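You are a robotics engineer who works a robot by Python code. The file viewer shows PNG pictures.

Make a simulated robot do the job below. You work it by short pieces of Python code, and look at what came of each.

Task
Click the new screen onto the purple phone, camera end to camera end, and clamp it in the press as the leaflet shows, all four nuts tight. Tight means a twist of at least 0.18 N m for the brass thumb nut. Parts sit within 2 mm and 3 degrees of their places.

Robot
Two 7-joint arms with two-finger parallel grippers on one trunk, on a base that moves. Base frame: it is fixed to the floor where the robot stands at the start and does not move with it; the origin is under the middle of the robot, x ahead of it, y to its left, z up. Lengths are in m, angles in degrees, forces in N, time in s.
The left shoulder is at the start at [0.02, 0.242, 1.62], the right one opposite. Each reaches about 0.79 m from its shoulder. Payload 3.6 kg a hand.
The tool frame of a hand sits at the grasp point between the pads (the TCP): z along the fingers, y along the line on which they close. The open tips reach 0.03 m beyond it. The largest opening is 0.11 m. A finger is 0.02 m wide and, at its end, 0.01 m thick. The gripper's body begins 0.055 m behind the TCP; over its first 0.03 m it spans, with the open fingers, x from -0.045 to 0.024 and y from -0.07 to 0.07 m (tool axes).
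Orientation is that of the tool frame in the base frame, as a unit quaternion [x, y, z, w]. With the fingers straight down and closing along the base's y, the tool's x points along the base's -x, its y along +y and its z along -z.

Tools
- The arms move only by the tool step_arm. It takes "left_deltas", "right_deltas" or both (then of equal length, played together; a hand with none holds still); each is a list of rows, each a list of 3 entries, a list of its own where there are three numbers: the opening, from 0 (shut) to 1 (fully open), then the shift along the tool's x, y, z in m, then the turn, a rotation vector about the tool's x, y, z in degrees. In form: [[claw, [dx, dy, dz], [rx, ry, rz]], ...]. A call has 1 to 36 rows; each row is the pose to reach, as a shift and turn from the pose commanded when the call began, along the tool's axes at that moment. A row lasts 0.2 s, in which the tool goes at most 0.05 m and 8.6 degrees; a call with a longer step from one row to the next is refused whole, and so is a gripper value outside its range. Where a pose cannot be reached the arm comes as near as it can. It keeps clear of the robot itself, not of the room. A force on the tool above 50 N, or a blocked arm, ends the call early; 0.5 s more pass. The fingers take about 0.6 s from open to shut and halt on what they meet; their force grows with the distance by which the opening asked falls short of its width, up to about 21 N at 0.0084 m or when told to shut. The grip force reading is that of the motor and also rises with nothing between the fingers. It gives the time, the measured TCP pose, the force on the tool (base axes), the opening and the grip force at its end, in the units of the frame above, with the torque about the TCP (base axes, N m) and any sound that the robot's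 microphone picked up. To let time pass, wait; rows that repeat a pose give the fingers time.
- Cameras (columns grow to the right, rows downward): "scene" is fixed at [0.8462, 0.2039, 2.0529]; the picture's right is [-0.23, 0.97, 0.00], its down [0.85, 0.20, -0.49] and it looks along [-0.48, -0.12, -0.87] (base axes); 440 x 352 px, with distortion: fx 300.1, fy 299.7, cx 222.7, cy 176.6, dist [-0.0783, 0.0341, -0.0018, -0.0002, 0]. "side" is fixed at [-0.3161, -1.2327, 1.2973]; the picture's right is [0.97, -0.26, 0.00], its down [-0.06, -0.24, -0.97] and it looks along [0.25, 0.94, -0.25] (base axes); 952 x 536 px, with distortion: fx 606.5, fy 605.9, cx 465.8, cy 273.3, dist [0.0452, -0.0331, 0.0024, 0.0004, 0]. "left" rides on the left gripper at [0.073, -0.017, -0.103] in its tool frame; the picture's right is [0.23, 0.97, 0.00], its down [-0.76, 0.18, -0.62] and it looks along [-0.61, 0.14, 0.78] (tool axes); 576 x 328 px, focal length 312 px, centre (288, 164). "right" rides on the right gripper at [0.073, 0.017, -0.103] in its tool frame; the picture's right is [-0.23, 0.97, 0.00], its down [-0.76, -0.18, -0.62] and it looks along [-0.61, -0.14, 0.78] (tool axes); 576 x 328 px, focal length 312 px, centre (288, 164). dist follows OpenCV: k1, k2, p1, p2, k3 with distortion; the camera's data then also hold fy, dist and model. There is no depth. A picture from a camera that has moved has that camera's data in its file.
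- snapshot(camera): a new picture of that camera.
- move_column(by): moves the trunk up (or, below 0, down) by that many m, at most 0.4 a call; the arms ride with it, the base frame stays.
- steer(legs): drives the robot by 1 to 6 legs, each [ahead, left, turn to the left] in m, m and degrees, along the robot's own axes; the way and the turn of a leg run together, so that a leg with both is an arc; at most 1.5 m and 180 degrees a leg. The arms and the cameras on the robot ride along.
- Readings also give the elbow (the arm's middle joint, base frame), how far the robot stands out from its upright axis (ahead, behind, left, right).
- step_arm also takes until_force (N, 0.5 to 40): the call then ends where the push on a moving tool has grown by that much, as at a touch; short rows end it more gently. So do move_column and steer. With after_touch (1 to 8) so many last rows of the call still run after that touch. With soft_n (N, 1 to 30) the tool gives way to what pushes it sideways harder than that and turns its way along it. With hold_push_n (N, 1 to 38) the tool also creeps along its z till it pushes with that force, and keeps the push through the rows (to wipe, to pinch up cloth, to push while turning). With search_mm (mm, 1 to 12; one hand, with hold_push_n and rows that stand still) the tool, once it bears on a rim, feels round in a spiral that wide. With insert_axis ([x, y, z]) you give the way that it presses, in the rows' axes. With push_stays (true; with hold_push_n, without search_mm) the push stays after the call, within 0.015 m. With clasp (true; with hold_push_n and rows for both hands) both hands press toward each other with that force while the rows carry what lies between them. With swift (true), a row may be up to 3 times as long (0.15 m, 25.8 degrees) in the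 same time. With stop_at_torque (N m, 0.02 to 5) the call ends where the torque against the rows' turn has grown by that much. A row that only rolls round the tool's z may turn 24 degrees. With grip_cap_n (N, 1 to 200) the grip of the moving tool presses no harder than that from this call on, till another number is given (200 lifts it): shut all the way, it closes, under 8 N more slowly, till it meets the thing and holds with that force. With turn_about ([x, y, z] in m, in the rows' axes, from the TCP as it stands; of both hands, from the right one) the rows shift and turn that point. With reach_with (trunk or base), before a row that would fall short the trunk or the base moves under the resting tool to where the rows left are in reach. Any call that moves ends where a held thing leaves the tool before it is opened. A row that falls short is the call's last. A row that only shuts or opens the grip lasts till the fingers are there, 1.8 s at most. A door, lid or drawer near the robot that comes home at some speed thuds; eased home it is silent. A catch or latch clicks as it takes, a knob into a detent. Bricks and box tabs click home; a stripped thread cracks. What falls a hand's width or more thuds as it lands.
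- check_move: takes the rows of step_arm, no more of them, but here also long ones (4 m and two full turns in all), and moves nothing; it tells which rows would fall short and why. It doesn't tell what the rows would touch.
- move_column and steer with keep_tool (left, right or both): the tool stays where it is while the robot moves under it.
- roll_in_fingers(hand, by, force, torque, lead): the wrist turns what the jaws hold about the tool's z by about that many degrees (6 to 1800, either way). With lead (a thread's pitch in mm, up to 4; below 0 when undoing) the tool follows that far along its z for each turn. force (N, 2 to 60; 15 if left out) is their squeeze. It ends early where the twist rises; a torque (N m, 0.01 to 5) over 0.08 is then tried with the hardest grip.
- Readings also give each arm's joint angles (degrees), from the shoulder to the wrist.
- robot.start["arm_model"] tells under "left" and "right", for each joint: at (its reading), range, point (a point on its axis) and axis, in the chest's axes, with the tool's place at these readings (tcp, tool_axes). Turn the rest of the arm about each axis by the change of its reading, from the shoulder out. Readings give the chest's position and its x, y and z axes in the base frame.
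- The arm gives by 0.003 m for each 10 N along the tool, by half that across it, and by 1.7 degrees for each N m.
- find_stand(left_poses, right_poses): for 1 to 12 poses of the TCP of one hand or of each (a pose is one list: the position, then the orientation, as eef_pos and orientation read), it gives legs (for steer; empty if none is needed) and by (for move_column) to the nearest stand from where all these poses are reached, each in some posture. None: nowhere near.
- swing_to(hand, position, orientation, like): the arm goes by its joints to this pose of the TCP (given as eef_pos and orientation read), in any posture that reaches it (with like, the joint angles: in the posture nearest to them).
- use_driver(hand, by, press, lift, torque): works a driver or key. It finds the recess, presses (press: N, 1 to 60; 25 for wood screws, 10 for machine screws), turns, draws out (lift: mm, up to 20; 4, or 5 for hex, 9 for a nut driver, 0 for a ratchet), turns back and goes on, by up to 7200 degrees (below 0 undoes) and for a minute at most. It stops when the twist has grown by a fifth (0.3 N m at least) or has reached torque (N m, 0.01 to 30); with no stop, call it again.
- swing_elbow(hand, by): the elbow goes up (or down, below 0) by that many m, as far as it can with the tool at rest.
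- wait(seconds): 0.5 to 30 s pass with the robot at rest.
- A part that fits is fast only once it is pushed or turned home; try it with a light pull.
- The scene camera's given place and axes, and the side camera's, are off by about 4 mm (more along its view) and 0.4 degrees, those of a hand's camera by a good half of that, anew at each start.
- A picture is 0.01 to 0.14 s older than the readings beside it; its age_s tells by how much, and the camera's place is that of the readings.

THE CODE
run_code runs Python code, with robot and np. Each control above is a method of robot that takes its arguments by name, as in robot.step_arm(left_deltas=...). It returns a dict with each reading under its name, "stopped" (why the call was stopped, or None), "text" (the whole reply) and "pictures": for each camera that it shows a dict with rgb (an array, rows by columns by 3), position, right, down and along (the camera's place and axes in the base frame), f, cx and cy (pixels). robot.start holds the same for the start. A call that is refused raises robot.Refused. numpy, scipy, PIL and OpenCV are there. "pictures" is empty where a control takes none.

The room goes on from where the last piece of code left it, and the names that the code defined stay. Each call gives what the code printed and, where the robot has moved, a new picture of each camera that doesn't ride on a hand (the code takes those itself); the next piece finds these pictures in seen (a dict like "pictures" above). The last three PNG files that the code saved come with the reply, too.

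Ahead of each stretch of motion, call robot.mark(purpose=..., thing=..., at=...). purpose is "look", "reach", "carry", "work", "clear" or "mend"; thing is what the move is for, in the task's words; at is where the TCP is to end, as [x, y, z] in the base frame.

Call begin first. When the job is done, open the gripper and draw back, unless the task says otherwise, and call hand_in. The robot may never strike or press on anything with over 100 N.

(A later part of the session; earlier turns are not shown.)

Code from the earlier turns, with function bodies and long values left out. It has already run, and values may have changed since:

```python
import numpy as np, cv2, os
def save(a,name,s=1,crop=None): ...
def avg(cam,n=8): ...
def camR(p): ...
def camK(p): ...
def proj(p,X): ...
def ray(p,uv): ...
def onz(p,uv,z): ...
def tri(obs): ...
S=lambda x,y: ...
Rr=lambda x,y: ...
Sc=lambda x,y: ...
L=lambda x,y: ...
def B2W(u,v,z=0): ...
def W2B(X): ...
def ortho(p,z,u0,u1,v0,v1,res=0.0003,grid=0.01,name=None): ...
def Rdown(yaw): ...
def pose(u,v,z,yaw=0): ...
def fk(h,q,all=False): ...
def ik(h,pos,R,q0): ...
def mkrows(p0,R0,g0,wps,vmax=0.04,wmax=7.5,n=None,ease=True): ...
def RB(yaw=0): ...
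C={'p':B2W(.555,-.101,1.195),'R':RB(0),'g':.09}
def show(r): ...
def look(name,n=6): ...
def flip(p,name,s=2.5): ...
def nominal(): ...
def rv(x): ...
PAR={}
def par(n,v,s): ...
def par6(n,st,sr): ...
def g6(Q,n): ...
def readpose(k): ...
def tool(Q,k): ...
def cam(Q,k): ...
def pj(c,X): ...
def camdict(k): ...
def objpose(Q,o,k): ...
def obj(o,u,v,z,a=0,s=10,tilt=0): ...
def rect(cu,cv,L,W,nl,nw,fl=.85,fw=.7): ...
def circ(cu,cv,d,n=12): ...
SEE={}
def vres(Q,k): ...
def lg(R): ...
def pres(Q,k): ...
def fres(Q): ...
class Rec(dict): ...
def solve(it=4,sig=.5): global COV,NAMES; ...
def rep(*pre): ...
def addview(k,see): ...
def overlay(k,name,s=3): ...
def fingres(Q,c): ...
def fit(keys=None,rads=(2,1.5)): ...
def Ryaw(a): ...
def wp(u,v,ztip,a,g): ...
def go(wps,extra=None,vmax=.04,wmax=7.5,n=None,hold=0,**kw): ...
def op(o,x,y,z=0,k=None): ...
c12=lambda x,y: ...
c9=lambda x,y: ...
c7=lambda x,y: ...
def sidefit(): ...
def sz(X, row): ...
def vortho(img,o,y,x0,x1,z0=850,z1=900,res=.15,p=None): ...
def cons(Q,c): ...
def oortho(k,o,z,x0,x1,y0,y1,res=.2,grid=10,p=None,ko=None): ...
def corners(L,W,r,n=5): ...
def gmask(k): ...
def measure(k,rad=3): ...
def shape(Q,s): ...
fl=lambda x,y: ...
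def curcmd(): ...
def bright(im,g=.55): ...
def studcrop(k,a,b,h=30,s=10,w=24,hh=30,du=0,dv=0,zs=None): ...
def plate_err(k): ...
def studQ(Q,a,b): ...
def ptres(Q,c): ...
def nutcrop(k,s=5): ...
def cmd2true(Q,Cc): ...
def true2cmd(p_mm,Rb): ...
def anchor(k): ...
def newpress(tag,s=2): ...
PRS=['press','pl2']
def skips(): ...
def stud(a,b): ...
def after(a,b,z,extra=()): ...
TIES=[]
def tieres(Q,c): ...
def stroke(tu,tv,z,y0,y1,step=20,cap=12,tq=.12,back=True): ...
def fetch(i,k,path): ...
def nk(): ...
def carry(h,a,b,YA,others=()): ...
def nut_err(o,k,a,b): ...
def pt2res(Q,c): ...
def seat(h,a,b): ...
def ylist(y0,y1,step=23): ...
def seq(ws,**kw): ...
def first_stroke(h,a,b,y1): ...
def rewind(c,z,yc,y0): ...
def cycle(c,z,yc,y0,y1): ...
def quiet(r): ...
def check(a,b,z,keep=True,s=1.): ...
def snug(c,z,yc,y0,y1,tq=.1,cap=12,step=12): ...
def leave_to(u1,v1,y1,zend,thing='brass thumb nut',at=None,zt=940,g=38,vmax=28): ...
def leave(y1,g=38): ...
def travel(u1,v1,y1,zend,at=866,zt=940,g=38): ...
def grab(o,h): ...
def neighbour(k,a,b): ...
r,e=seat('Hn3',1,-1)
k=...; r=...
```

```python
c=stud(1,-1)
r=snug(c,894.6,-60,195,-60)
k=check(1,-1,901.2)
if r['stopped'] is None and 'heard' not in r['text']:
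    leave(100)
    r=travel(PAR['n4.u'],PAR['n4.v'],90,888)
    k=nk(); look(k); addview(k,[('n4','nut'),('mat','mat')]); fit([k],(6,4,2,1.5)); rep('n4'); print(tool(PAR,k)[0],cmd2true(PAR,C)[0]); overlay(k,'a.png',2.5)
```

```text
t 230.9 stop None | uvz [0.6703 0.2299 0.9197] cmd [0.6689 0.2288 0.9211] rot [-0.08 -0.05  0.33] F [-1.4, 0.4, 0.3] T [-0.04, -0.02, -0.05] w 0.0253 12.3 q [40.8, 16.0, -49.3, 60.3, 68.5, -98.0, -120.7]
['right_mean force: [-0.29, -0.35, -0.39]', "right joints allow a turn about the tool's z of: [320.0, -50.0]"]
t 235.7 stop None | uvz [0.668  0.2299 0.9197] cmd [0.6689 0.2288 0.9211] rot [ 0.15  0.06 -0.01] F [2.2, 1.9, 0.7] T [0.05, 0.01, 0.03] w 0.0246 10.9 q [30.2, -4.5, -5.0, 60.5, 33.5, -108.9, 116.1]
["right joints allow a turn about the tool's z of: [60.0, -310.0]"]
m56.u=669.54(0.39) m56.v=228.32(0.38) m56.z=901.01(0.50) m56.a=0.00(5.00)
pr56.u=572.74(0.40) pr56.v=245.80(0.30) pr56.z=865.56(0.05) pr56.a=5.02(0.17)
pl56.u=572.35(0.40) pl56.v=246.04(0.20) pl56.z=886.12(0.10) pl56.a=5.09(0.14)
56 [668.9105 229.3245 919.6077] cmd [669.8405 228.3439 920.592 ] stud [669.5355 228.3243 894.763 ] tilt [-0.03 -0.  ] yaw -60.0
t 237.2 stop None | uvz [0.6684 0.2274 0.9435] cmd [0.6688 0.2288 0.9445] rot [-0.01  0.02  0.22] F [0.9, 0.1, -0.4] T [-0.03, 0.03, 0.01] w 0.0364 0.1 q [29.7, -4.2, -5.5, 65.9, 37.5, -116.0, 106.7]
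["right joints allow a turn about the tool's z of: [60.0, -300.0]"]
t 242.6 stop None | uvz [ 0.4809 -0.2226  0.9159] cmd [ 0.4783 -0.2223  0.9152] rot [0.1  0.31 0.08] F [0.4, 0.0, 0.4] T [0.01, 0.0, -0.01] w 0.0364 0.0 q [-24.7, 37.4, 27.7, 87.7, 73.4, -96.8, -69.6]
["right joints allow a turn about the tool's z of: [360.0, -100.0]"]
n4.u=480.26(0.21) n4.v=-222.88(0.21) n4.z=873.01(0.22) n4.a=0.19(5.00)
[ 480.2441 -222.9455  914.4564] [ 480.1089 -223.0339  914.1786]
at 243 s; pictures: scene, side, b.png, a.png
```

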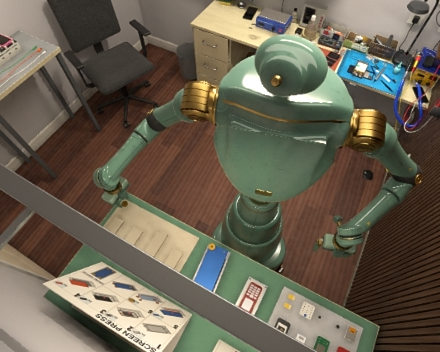

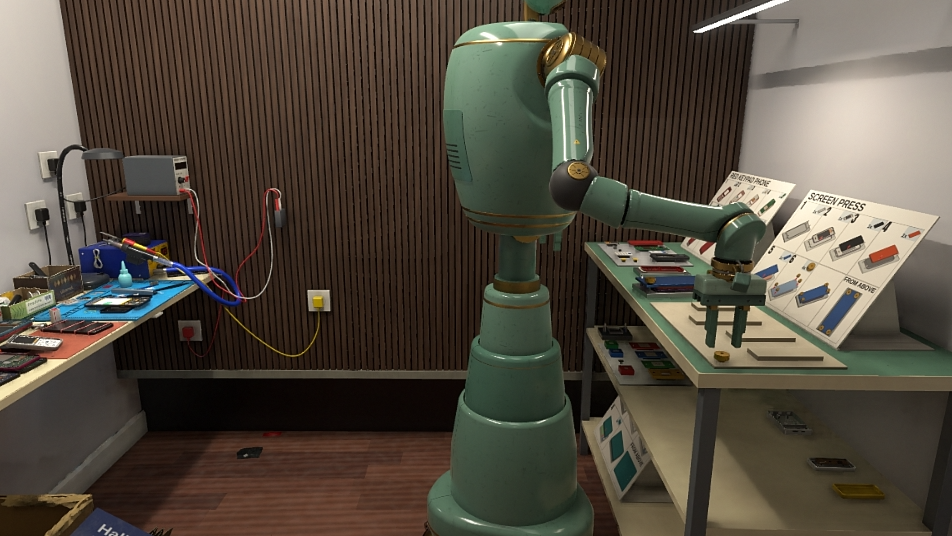

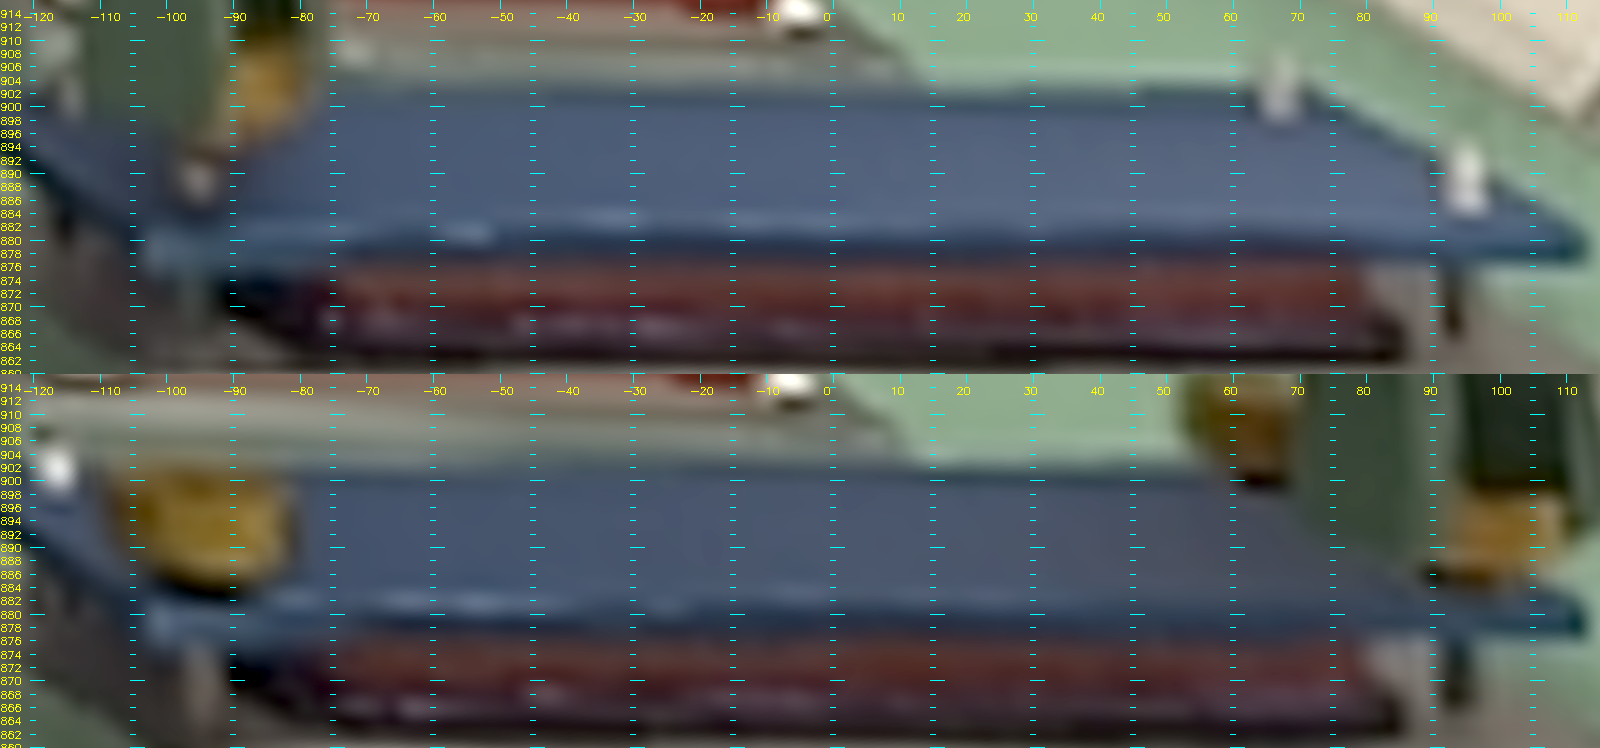

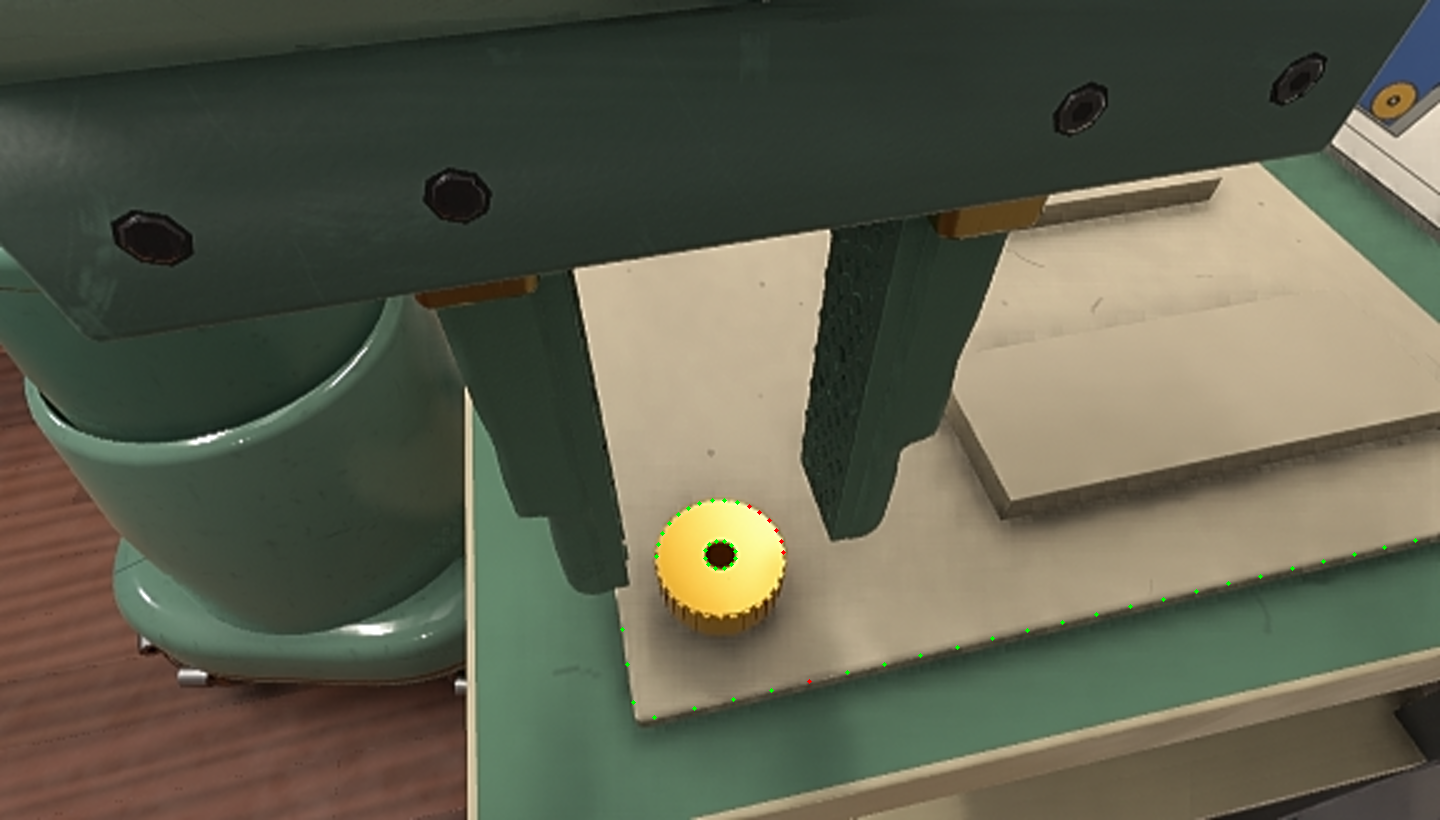

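```python
r=grab('n4','Hn4')
S_=stud(-1,1); u0,v0,_,_=curcmd()
t_=robot.check_move(right_deltas=mkrows(C['p'],C['R'],C['g'],[wp(u0,v0,930,90,0),wp(S_[0],S_[1],935,240,0),wp(S_[0],S_[1],897,240,0),wp(S_[0],S_[1],897,150,0),wp(S_[0],S_[1],897,60,0),wp(S_[0],S_[1],897,160,0),wp(S_[0],S_[1],897,265,0)],n=36))['text']; print(t_)
if 0.022<r['right_grip_width']<0.028 and r['right_grip_force']>15 and 'every row' in t_:
    k=carry('Hn4',-1,1,240); neighbour(k,-1,-1); nut_err('Hn4',k,-1,1); overlay(k,'a.png',2.5)
```

```text
t 244.2 stop None | uvz [ 0.48   -0.2227  0.8939] cmd [ 0.4784 -0.2223  0.893 ] rot [0.13 0.08 0.08] F [0.3, 0.4, 0.2] T [-0.01, 0.0, 0.0] w 0.0251 21.3 q [-22.9, 36.3, 25.7, 83.6, 70.5, -92.6, -73.0]
["right joints allow a turn about the tool's z of: [360.0, -100.0]"]
Hn4.u=0.09(0.24) Hn4.v=-0.25(0.14) Hn4.z=-20.03(0.29) Hn4.a=0.01(5.00)
[ 480.0377 -222.224   892.7969] [ 480.1123 -222.8956  892.178 ]
every row is in reach
t 250.1 stop None | uvz [0.4764 0.2641 0.9357] cmd [0.4752 0.2639 0.934 ] rot [ 0.31 -0.08  0.19] F [-0.3, -0.6, -0.2] T [-0.03, -0.01, 0.01] w 0.0251 20.8 q [14.5, 17.3, -47.7, 103.2, 63.7, -122.4, -133.5]
["right joints allow a turn about the tool's z of: [100.0, -50.0]"]
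Hn4.u=-0.13(0.20) Hn4.v=-0.15(0.09) Hn4.z=-20.10(0.29) Hn4.a=-0.00(5.00)
pr59.u=572.63(0.30) pr59.v=245.65(0.23) pr59.z=865.53(0.05) pr59.a=5.18(0.13)
pl59.u=572.32(0.34) pl59.v=246.00(0.19) pl59.z=886.10(0.10) pl59.a=5.18(0.12)
nut top z 915.34 nut bottom - stud top [0.42 0.94 5.41] tool [476.1303 263.5344 935.442 ] cmd [476.1676 263.2943 934.3324]
q59.u=480.27(0.30) q59.v=211.43(0.24) q59.z=900.99(0.27) q59.a=0.00(5.00)
pr59.u=572.52(0.29) pr59.v=245.67(0.22) pr59.z=865.53(0.05) pr59.a=5.13(0.11)
nut top z 915.49 nut bottom - stud top [0.65 0.94 5.56] tool [476.2614 263.6155 935.5877] cmd [476.1966 263.305  934.3655]
at 250 s; pictures: scene, side, a.png
```

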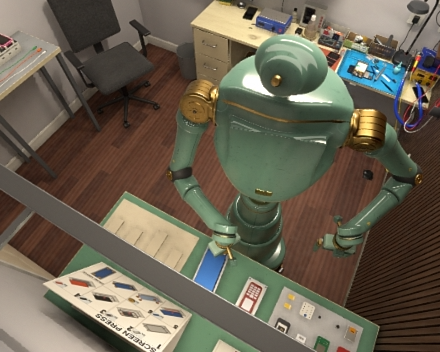

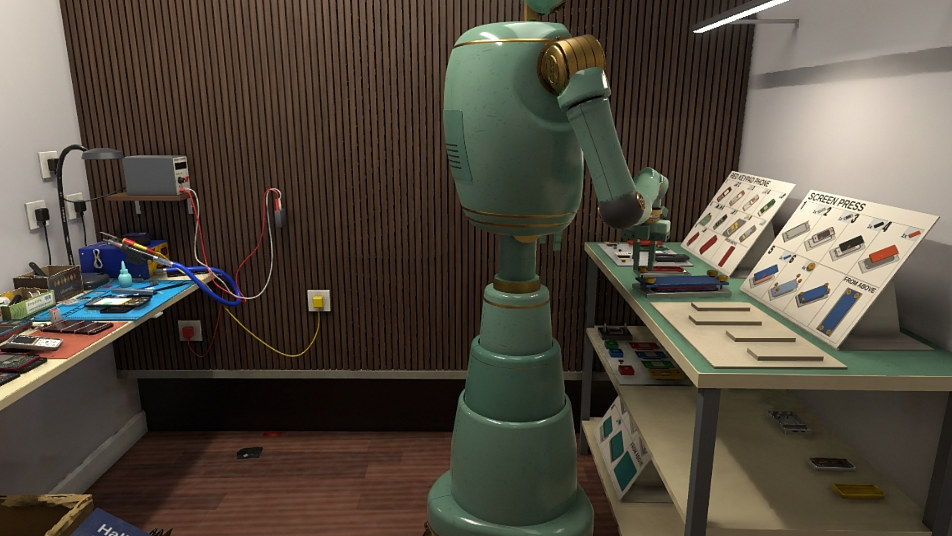

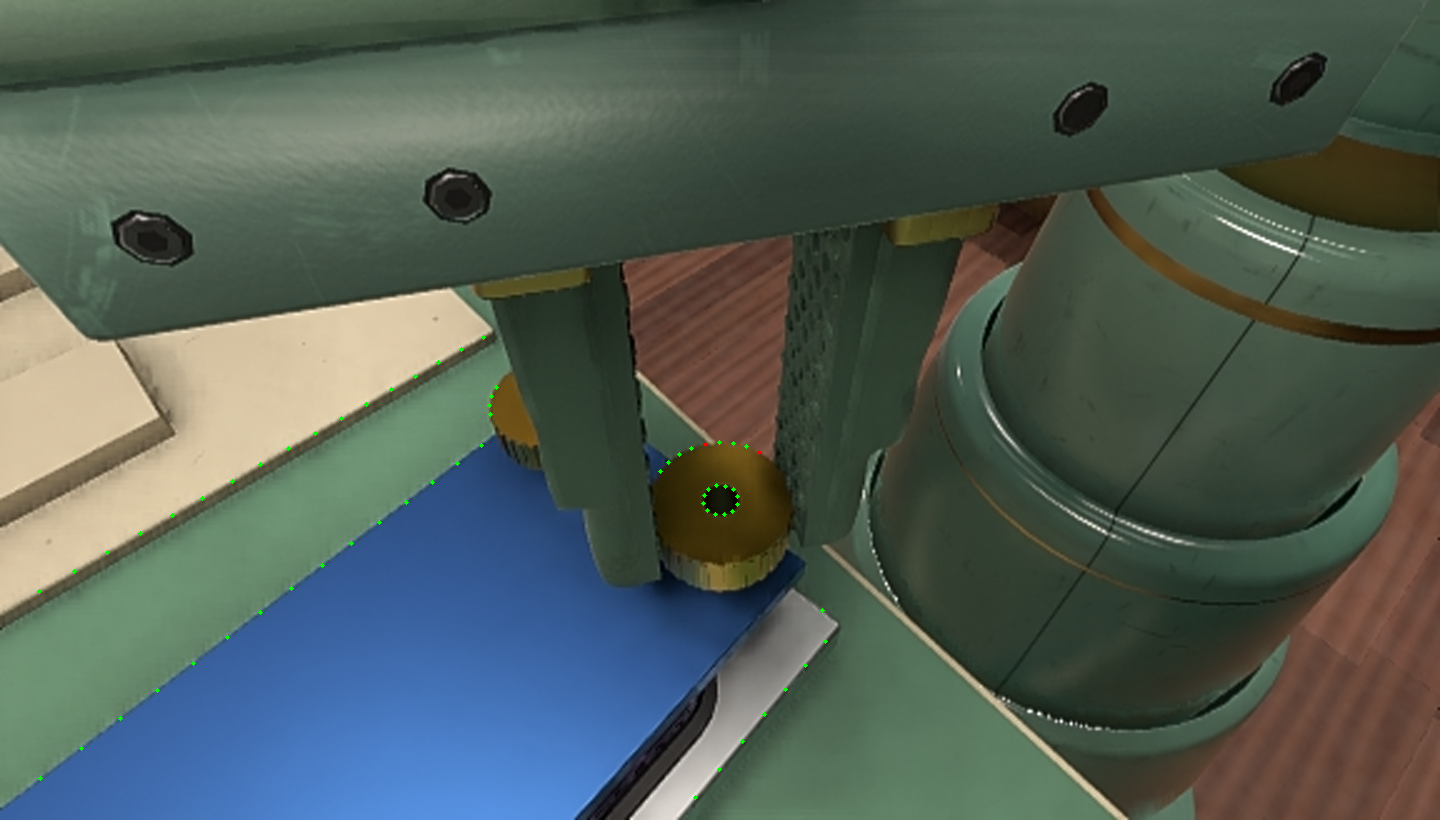

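```python
r,e=seat('Hn4',-1,1)
u_,v_,z_,y_=curcmd()
print(robot.check_move(right_deltas=[[0,[0,0,0],[0,0,a]] for a in range(20,201,20)])['text'])
```

```text
t 251.8 stop None | uvz [0.4751 0.2627 0.9253] cmd [0.4747 0.2634 0.9229] rot [0.05 0.04 0.19] F [-1.2, -0.5, 4.4] T [0.02, 0.02, -0.03] w 0.0251 21.1 q [14.5, 17.4, -48.4, 101.4, 61.9, -119.3, -135.3]
['right_mean force: [-1.82, -0.6, 4.05]', "right joints allow a turn about the tool's z of: [100.0, -40.0]"]
nut top z 904.49 nut bottom - stud top [-0.44 -0.12 -5.44] tool [475.1388 262.7695 924.6407] cmd [475.7119 262.776  923.1956]
every row is in reach
at 252 s; pictures: scene, side, a.png
```

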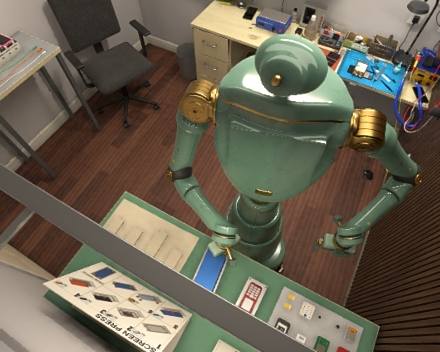

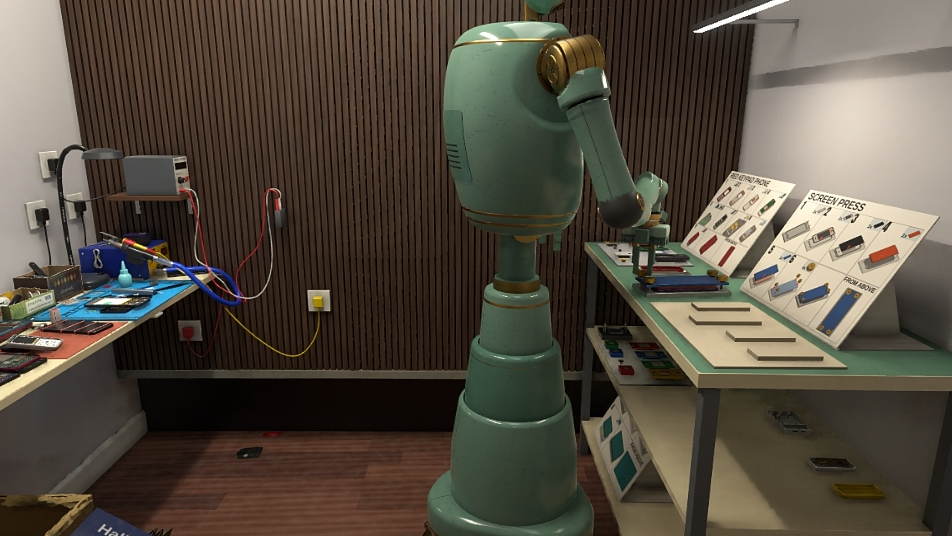

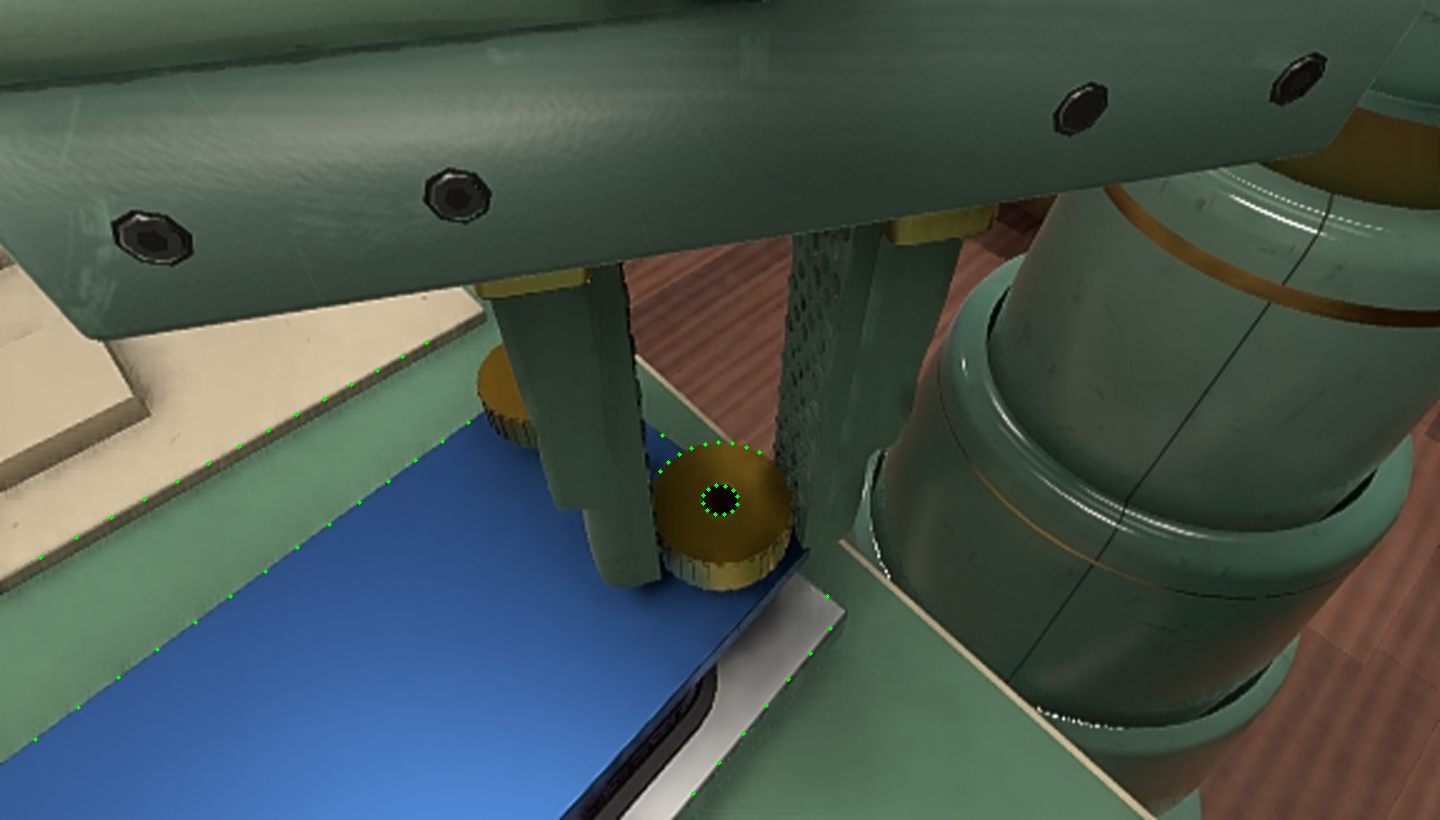

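```python
r=first_stroke('Hn4',-1,1,70); tot=170; c=stud(-1,1)-[.25,0,0]
def near(r,c): return np.linalg.norm(W2B(r['right_eef_pos'])[:2]*1000-c[:2])<3.5
for i in range(2):
    if not (quiet(r) and near(r,c)): break
    r=cycle(c,897.4-tot/360*.8,70,260,70); tot+=190
print(tot); k=check(-1,1,904.5-tot/360*.8)
```

```text
t 254.1 stop None | uvz [0.4754 0.2644 0.9239] cmd [0.4746 0.2637 0.9229] rot [ 0.26 -0.12  0.34] F [1.6, 1.8, 3.4] T [0.02, -0.01, 0.08] w 0.0252 21.0 q [-0.5, -3.2, -23.2, 101.5, 40.6, -125.6, 10.9]
["right joints allow a turn about the tool's z of: [0.0, -220.0]"]
t 260.0 stop None | uvz [0.4752 0.2635 0.9227] cmd [0.4743 0.2636 0.9227] rot [ 0.31  0.03 -0.17] F [3.3, 3.3, 0.4] T [0.03, -0.07, -0.01] w 0.0252 12.5 q [-0.3, -2.4, -23.9, 101.3, 41.2, -125.3, 12.0]
["right joints allow a turn about the tool's z of: [0.0, -220.0]"]
t 266.1 stop None | uvz [0.4751 0.2633 0.9217] cmd [0.4743 0.2636 0.9223] rot [ 0.05  0.03 -0.17] F [1.9, 1.8, 1.2] T [0.02, -0.02, -0.02] w 0.0243 12.1 q [0.3, -1.2, -25.2, 101.2, 42.5, -125.4, 13.7]
["right joints allow a turn about the tool's z of: [0.0, -220.0]"]
550
m61.u=475.88(0.44) m61.v=263.51(0.46) m61.z=903.56(0.41) m61.a=0.00(5.00)
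pr61.u=572.61(0.44) pr61.v=245.88(0.44) pr61.z=865.56(0.05) pr61.a=4.91(0.11)
pl61.u=572.11(0.48) pl61.v=246.19(0.44) pl61.z=886.13(0.10) pl61.a=5.21(0.10)
61 [475.7022 263.4026 921.3355] cmd [475.3047 263.0314 922.604 ] stud [475.844  263.5365 894.7635] tilt [ 0.18 -0.09] yaw 69.7
at 266 s; pictures: scene, side, a.png, b.png
```

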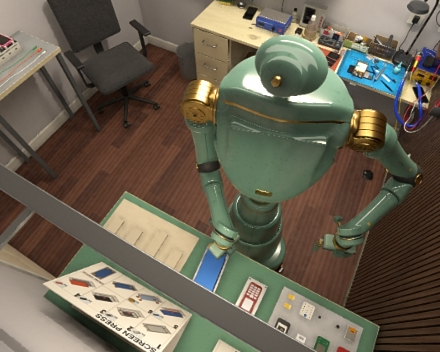

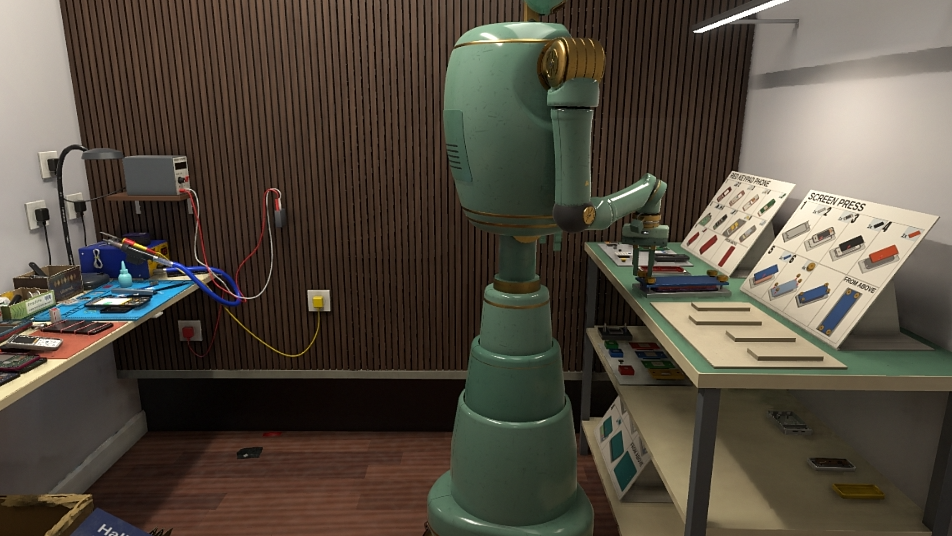

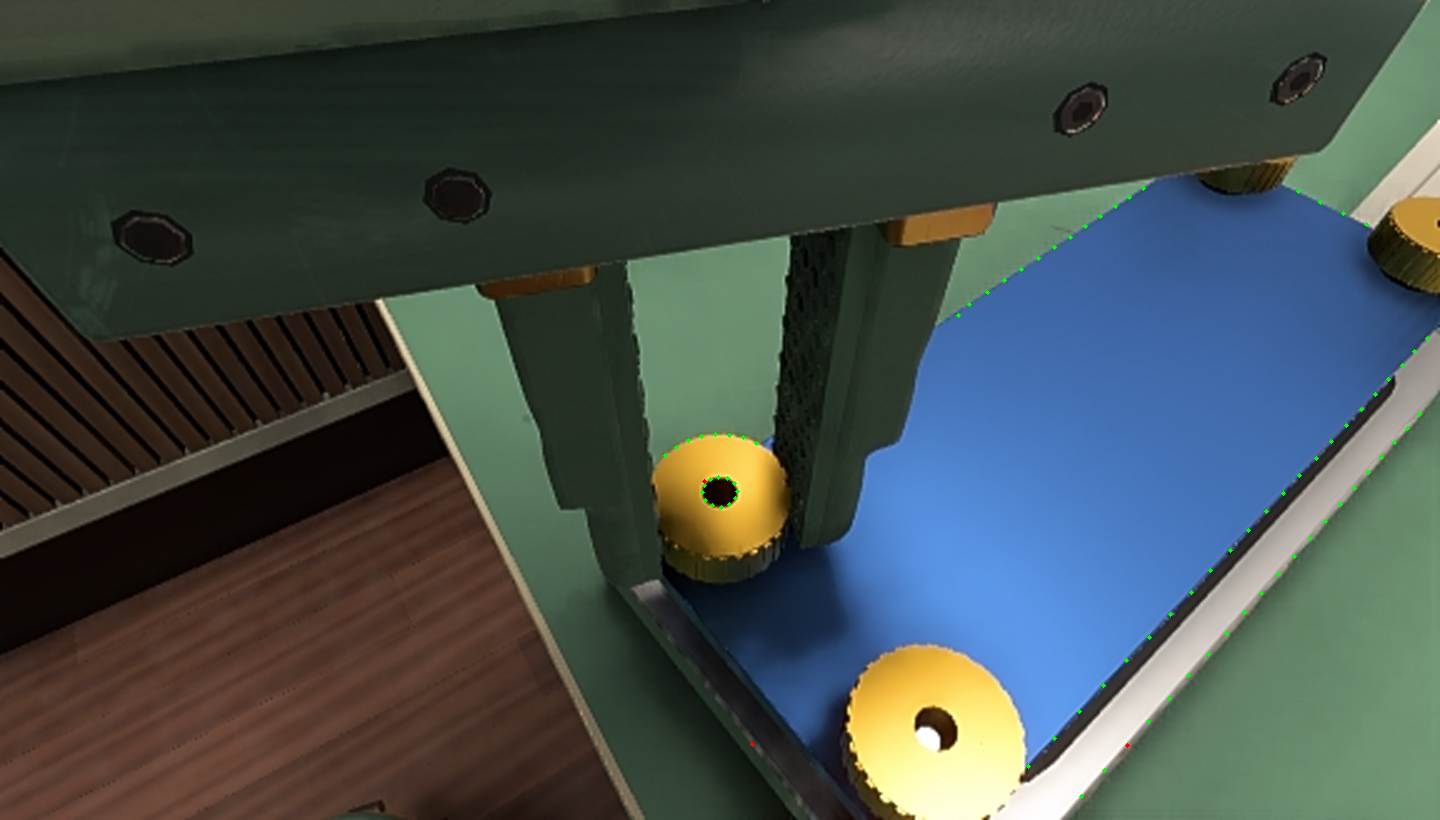

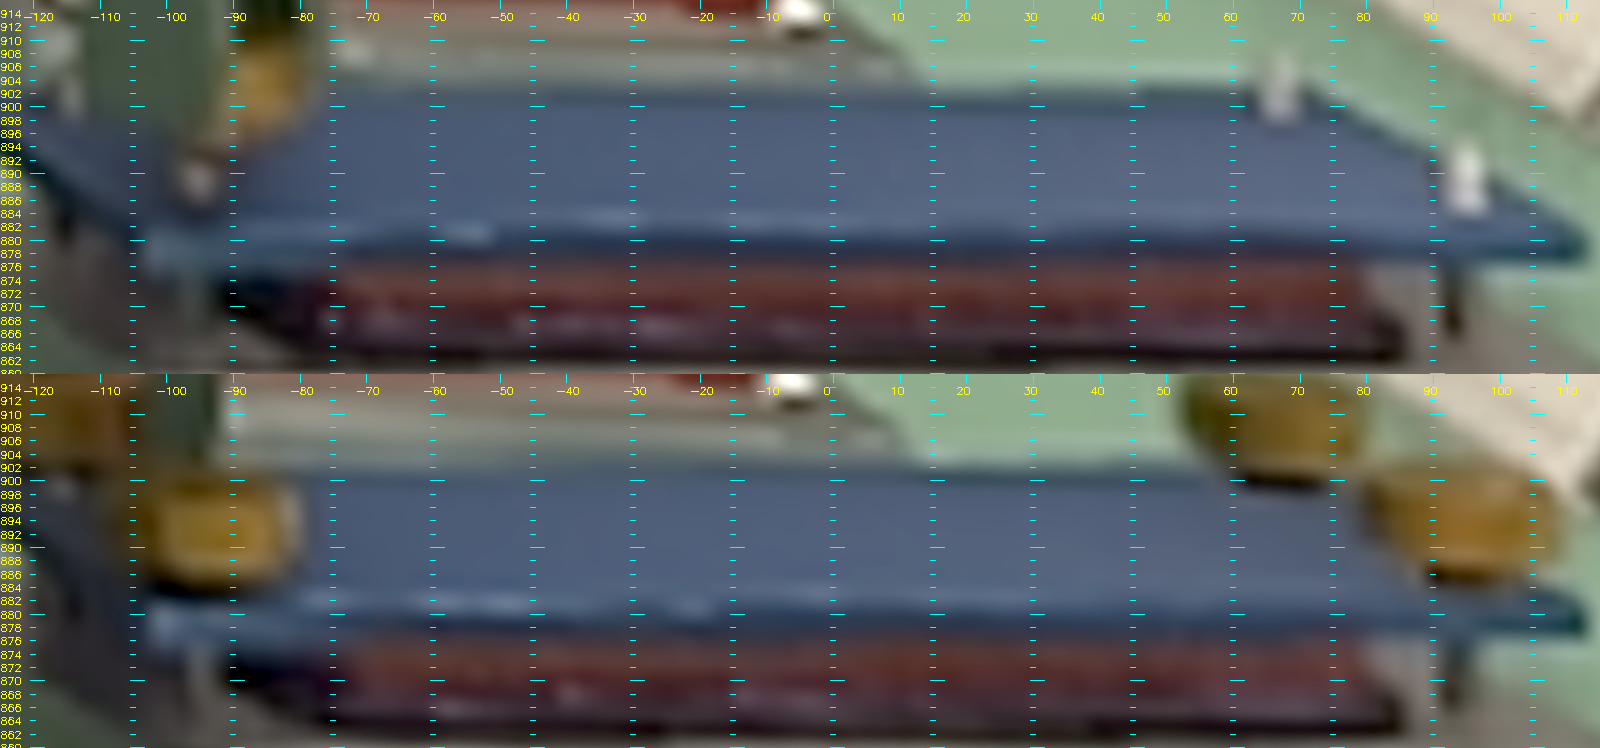

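```python
import inspect
print(curcmd(), C, tot)
```

```text
(np.float64(475.3047011751027), np.float64(263.0314470378554), np.float64(896.6040131848687), np.float64(70.00030048675914)) {'p': array([0.5245, 0.1392, 0.9223]), 'R': Rotation.from_matrix(array([[-0.5634, -0.8262,  0.0014],
                            [-0.8262,  0.5634, -0.0027],
                            [ 0.0014, -0.0027, -1.    ]])), 'g': 0.0, 'seg': '41'} 550
at 266 s; pictures: none, as the robot has not moved
```

```python
c=stud(-1,1); print(c)
robot.mark(purpose='work',thing='brass thumb nut',at=wp(c[0],c[1],894.5,70,0)[0].tolist())
for i in range(5):
    r=cycle(c,897.4-tot/360*.8,70,260,70); tot+=190
    if not (quiet(r) and near(r,c)): break
print(tot)
k=check(-1,1,901.2)
```

```text
[475.844  263.5365 894.7635]
t 271.6 stop None | uvz [0.476  0.2623 0.9209] cmd [0.4749 0.2641 0.9219] rot [-0.31  0.22 -0.01] F [0.3, -2.8, -0.5] T [0.01, -0.04, 0.01] w 0.0234 11.8 q [0.7, -0.7, -25.9, 101.0, 43.1, -125.8, 14.5]
["right joints allow a turn about the tool's z of: [0.0, -220.0]"]
t 277.4 stop None | uvz [0.4759 0.2623 0.9209] cmd [0.4749 0.2641 0.9214] rot [-0.1   0.07 -0.17] F [1.2, -2.2, 2.5] T [-0.01, -0.01, 0.03] w 0.0234 13.0 q [1.0, 0.2, -26.7, 101.2, 44.2, -125.8, 15.7]
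["right joints allow a turn about the tool's z of: [10.0, -220.0]"]
t 283.0 stop None | uvz [0.4761 0.2626 0.9205] cmd [0.4749 0.2641 0.921 ] rot [-0.11  0.33  0.24] F [-0.2, -1.8, -0.3] T [0.01, -0.04, -0.05] w 0.0234 12.2 q [1.4, 0.5, -27.1, 100.8, 44.8, -126.0, 16.0]
["right joints allow a turn about the tool's z of: [10.0, -220.0]"]
t 288.6 stop None | uvz [0.4751 0.2619 0.9216] cmd [0.4749 0.2641 0.9206] rot [-0.05  0.23 -0.27] F [-3.1, -1.8, 2.6] T [-0.12, 0.12, -0.02] w 0.0234 12.0 q [1.7, 1.5, -27.8, 100.9, 45.6, -125.5, 16.9]
["right joints allow a turn about the tool's z of: [10.0, -220.0]"]
t 294.2 stop None | uvz [0.4751 0.2619 0.9211] cmd [0.4749 0.2641 0.9202] rot [-0.21  0.28 -0.17] F [-3.2, -2.0, 2.4] T [-0.07, 0.07, 0.04] w 0.0234 12.3 q [2.4, 2.3, -28.9, 100.6, 46.6, -125.6, 18.1]
["right joints allow a turn about the tool's z of: [20.0, -220.0]"]
1500
m62.u=475.41(0.44) m62.v=263.13(0.45) m62.z=901.10(0.40) m62.a=0.00(5.00)
pr62.u=572.15(0.43) pr62.v=245.63(0.44) pr62.z=865.57(0.05) pr62.a=4.99(0.11)
pl62.u=571.73(0.48) pl62.v=246.00(0.44) pl62.z=886.15(0.10) pl62.a=5.29(0.10)
62 [474.944  261.8663 920.4755] cmd [475.8431 263.5351 920.4943] stud [475.3707 263.1467 894.7724] tilt [-0.09 -0.46] yaw 69.8
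at 294 s; pictures: scene, side, a.png, b.png
```

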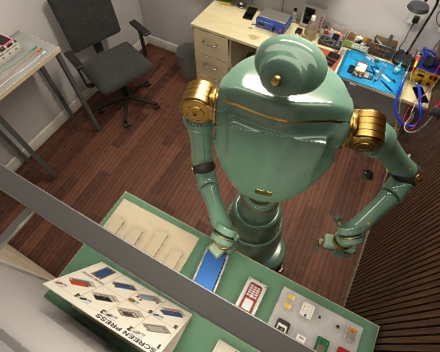

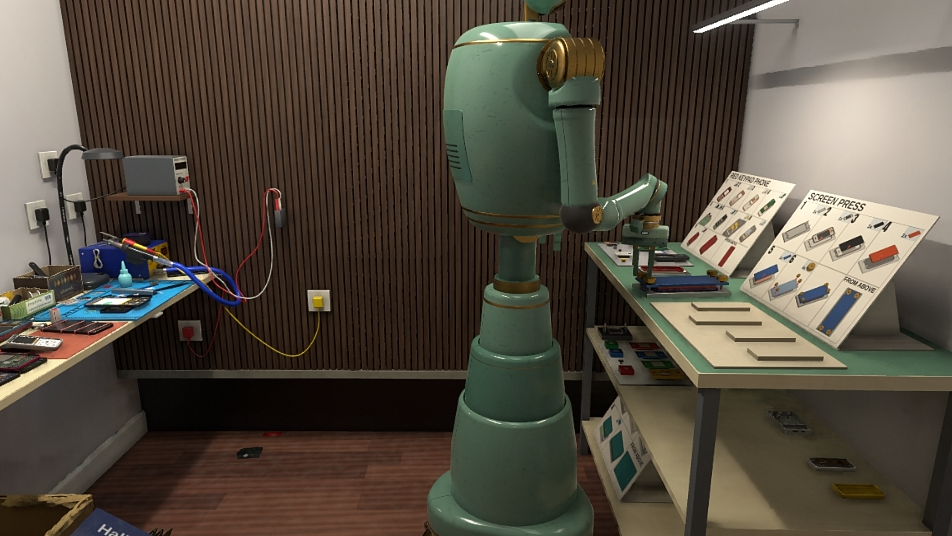

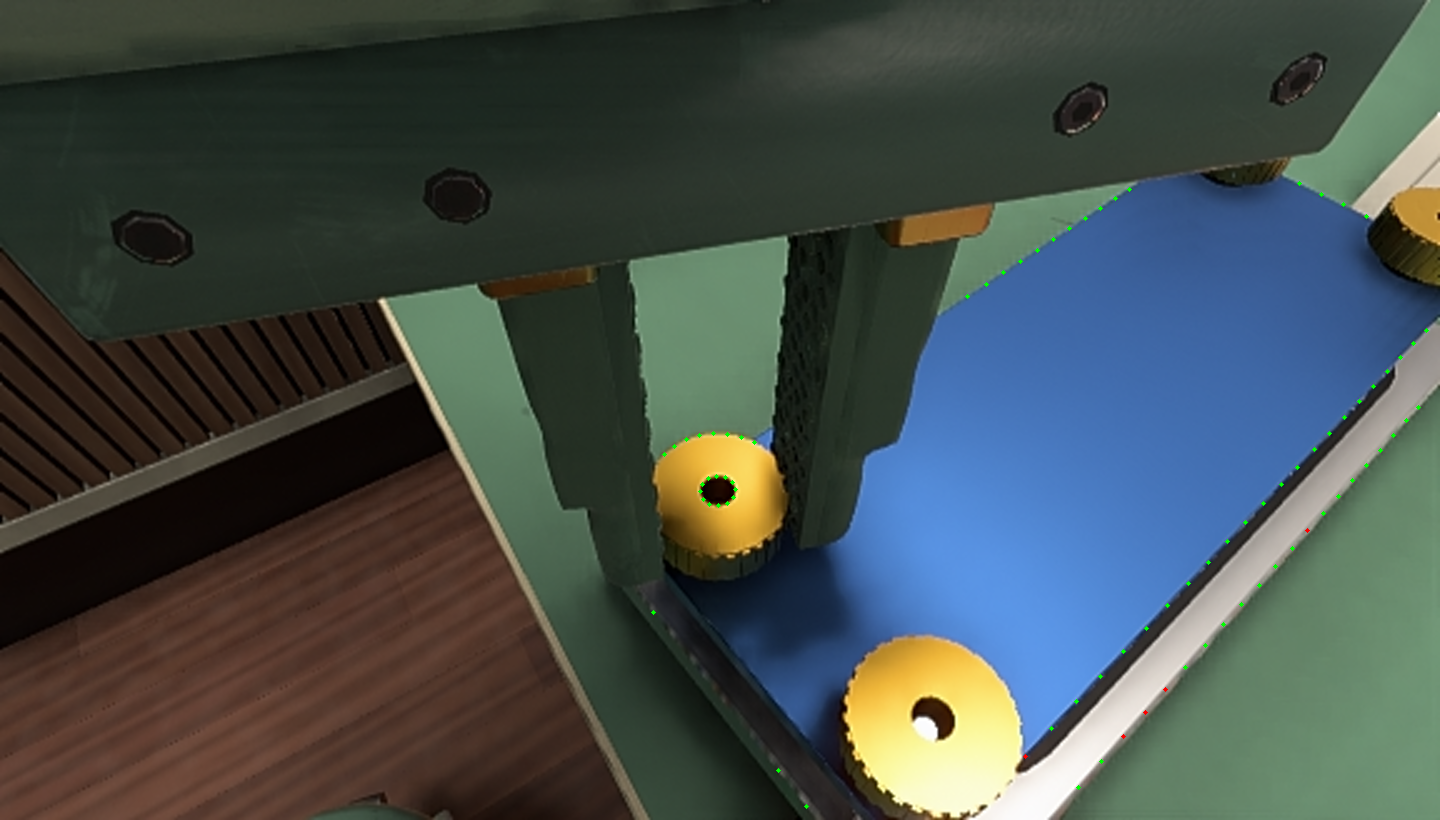

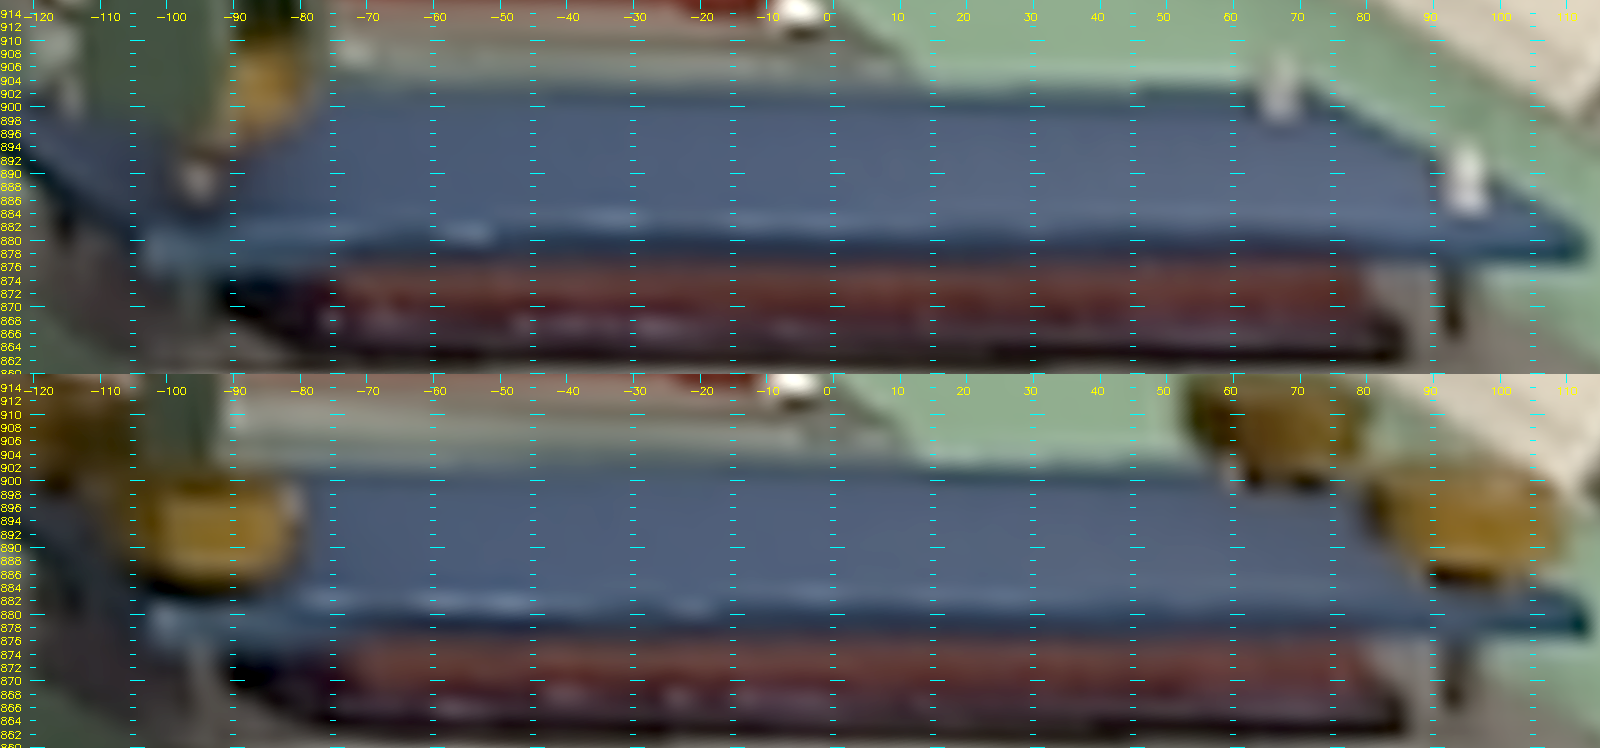

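```python
c=stud(-1,1); print(c)
robot.mark(purpose='work',thing='brass thumb nut',at=wp(c[0],c[1],894.3,70,0)[0].tolist())
r=snug(c,894.3,70,260,70,tq=.14)
print(r['text'])
k=check(-1,1,901.0)
```

```text
[475.3707 263.1467 894.7724]
t 298.0 stop None | uvz [0.476  0.2637 0.9211] cmd [0.4744 0.2637 0.92  ] rot [-0.16  0.15  0.21] F [-1.1, -1.2, 2.1] T [-0.06, -0.08, 0.04] w 0.0247 12.0 q [29.5, 25.7, -69.1, 100.5, 69.2, -106.8, -146.6]
['right_mean force: [-0.37, -0.54, 0.72]', "right joints allow a turn about the tool's z of: [210.0, -30.0]"]
t 299.6 stop stopped in row 4 (right hand): the torque grew by the amount asked; the commanded pose is now the measured one | uvz [0.4765 0.2637 0.9209] cmd [0.4744 0.2637 0.92  ] rot [ -0.33   0.43 149.47] F [-0.7, -1.4, 1.1] T [-0.04, -0.04, -0.06] w 0.0235 12.4 q [24.6, 23.8, -62.7, 100.5, 67.0, -110.4, -108.5]
["right joints allow a turn about the tool's z of: [170.0, -70.0]", 'stopped in row 4 (right hand): the torque grew by the amount asked; the commanded pose is now the measured one']
t: 299.6
left_eef_pos: [0.4347, 0.5478, 0.9194]
left_orientation: [-0.001, 1.0, 0.0, 0.0]
left_force: [-0.3, -0.5, -0.2]
left_torque: [0.02, 0.02, -0.01]
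left_grip_width: 0.1097
left_grip_force: 0.1
left_joint angles: [-14.4, 49.9, -26.1, 119.0, 61.7, -94.1, 67.4]
left_elbow: [0.2101, 0.71, 1.1926]
right_eef_pos: [0.5266, 0.1388, 0.9209]
right_orientation: [0.976, 0.218, 0.001, 0.002]
right_force: [-0.7, -1.4, 1.1]
right_torque: [-0.04, -0.04, -0.06]
right_grip_width: 0.0235
right_grip_force: 12.4
right_joint angles: [24.6, 23.8, -62.7, 100.5, 67.0, -110.4, -108.5]
right_elbow: [0.3719, -0.1049, 1.1324]
right joints allow a turn about the tool's z of: [170.0, -70.0]
trunk travel left (down, up): [-0.513, 0.25]
robot x, y, heading: [0.2113, 0.2364, 0.3]
stands out: [0.41, 0.316, 0.551, 0.414]
chest position: [0.2235, 0.2374, 1.4007]
chest axes: [[0.9997, 0.0031, -0.0239], [-0.0031, 1.0, -0.0001], [0.0239, 0.0001, 0.9997]]
stopped in row 4 (right hand): the torque grew by the amount asked; the commanded pose is now the measured one
m63.u=475.20(0.41) m63.v=262.54(0.32) m63.z=900.68(0.67) m63.a=0.00(5.00)
pr63.u=572.07(0.40) pr63.v=245.53(0.32) pr63.z=865.57(0.05) pr63.a=5.30(0.18)
pl63.u=571.76(0.47) pl63.v=245.80(0.25) pl63.z=886.13(0.10) pl63.a=5.33(0.18)
63 [476.197  263.2827 920.4873] cmd [475.3661 263.1477 920.2963] stud [475.2052 262.5368 894.7681] tilt [ 0.16 -0.1 ] yaw -140.5
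at 300 s; pictures: scene, side, a.png, b.png
```

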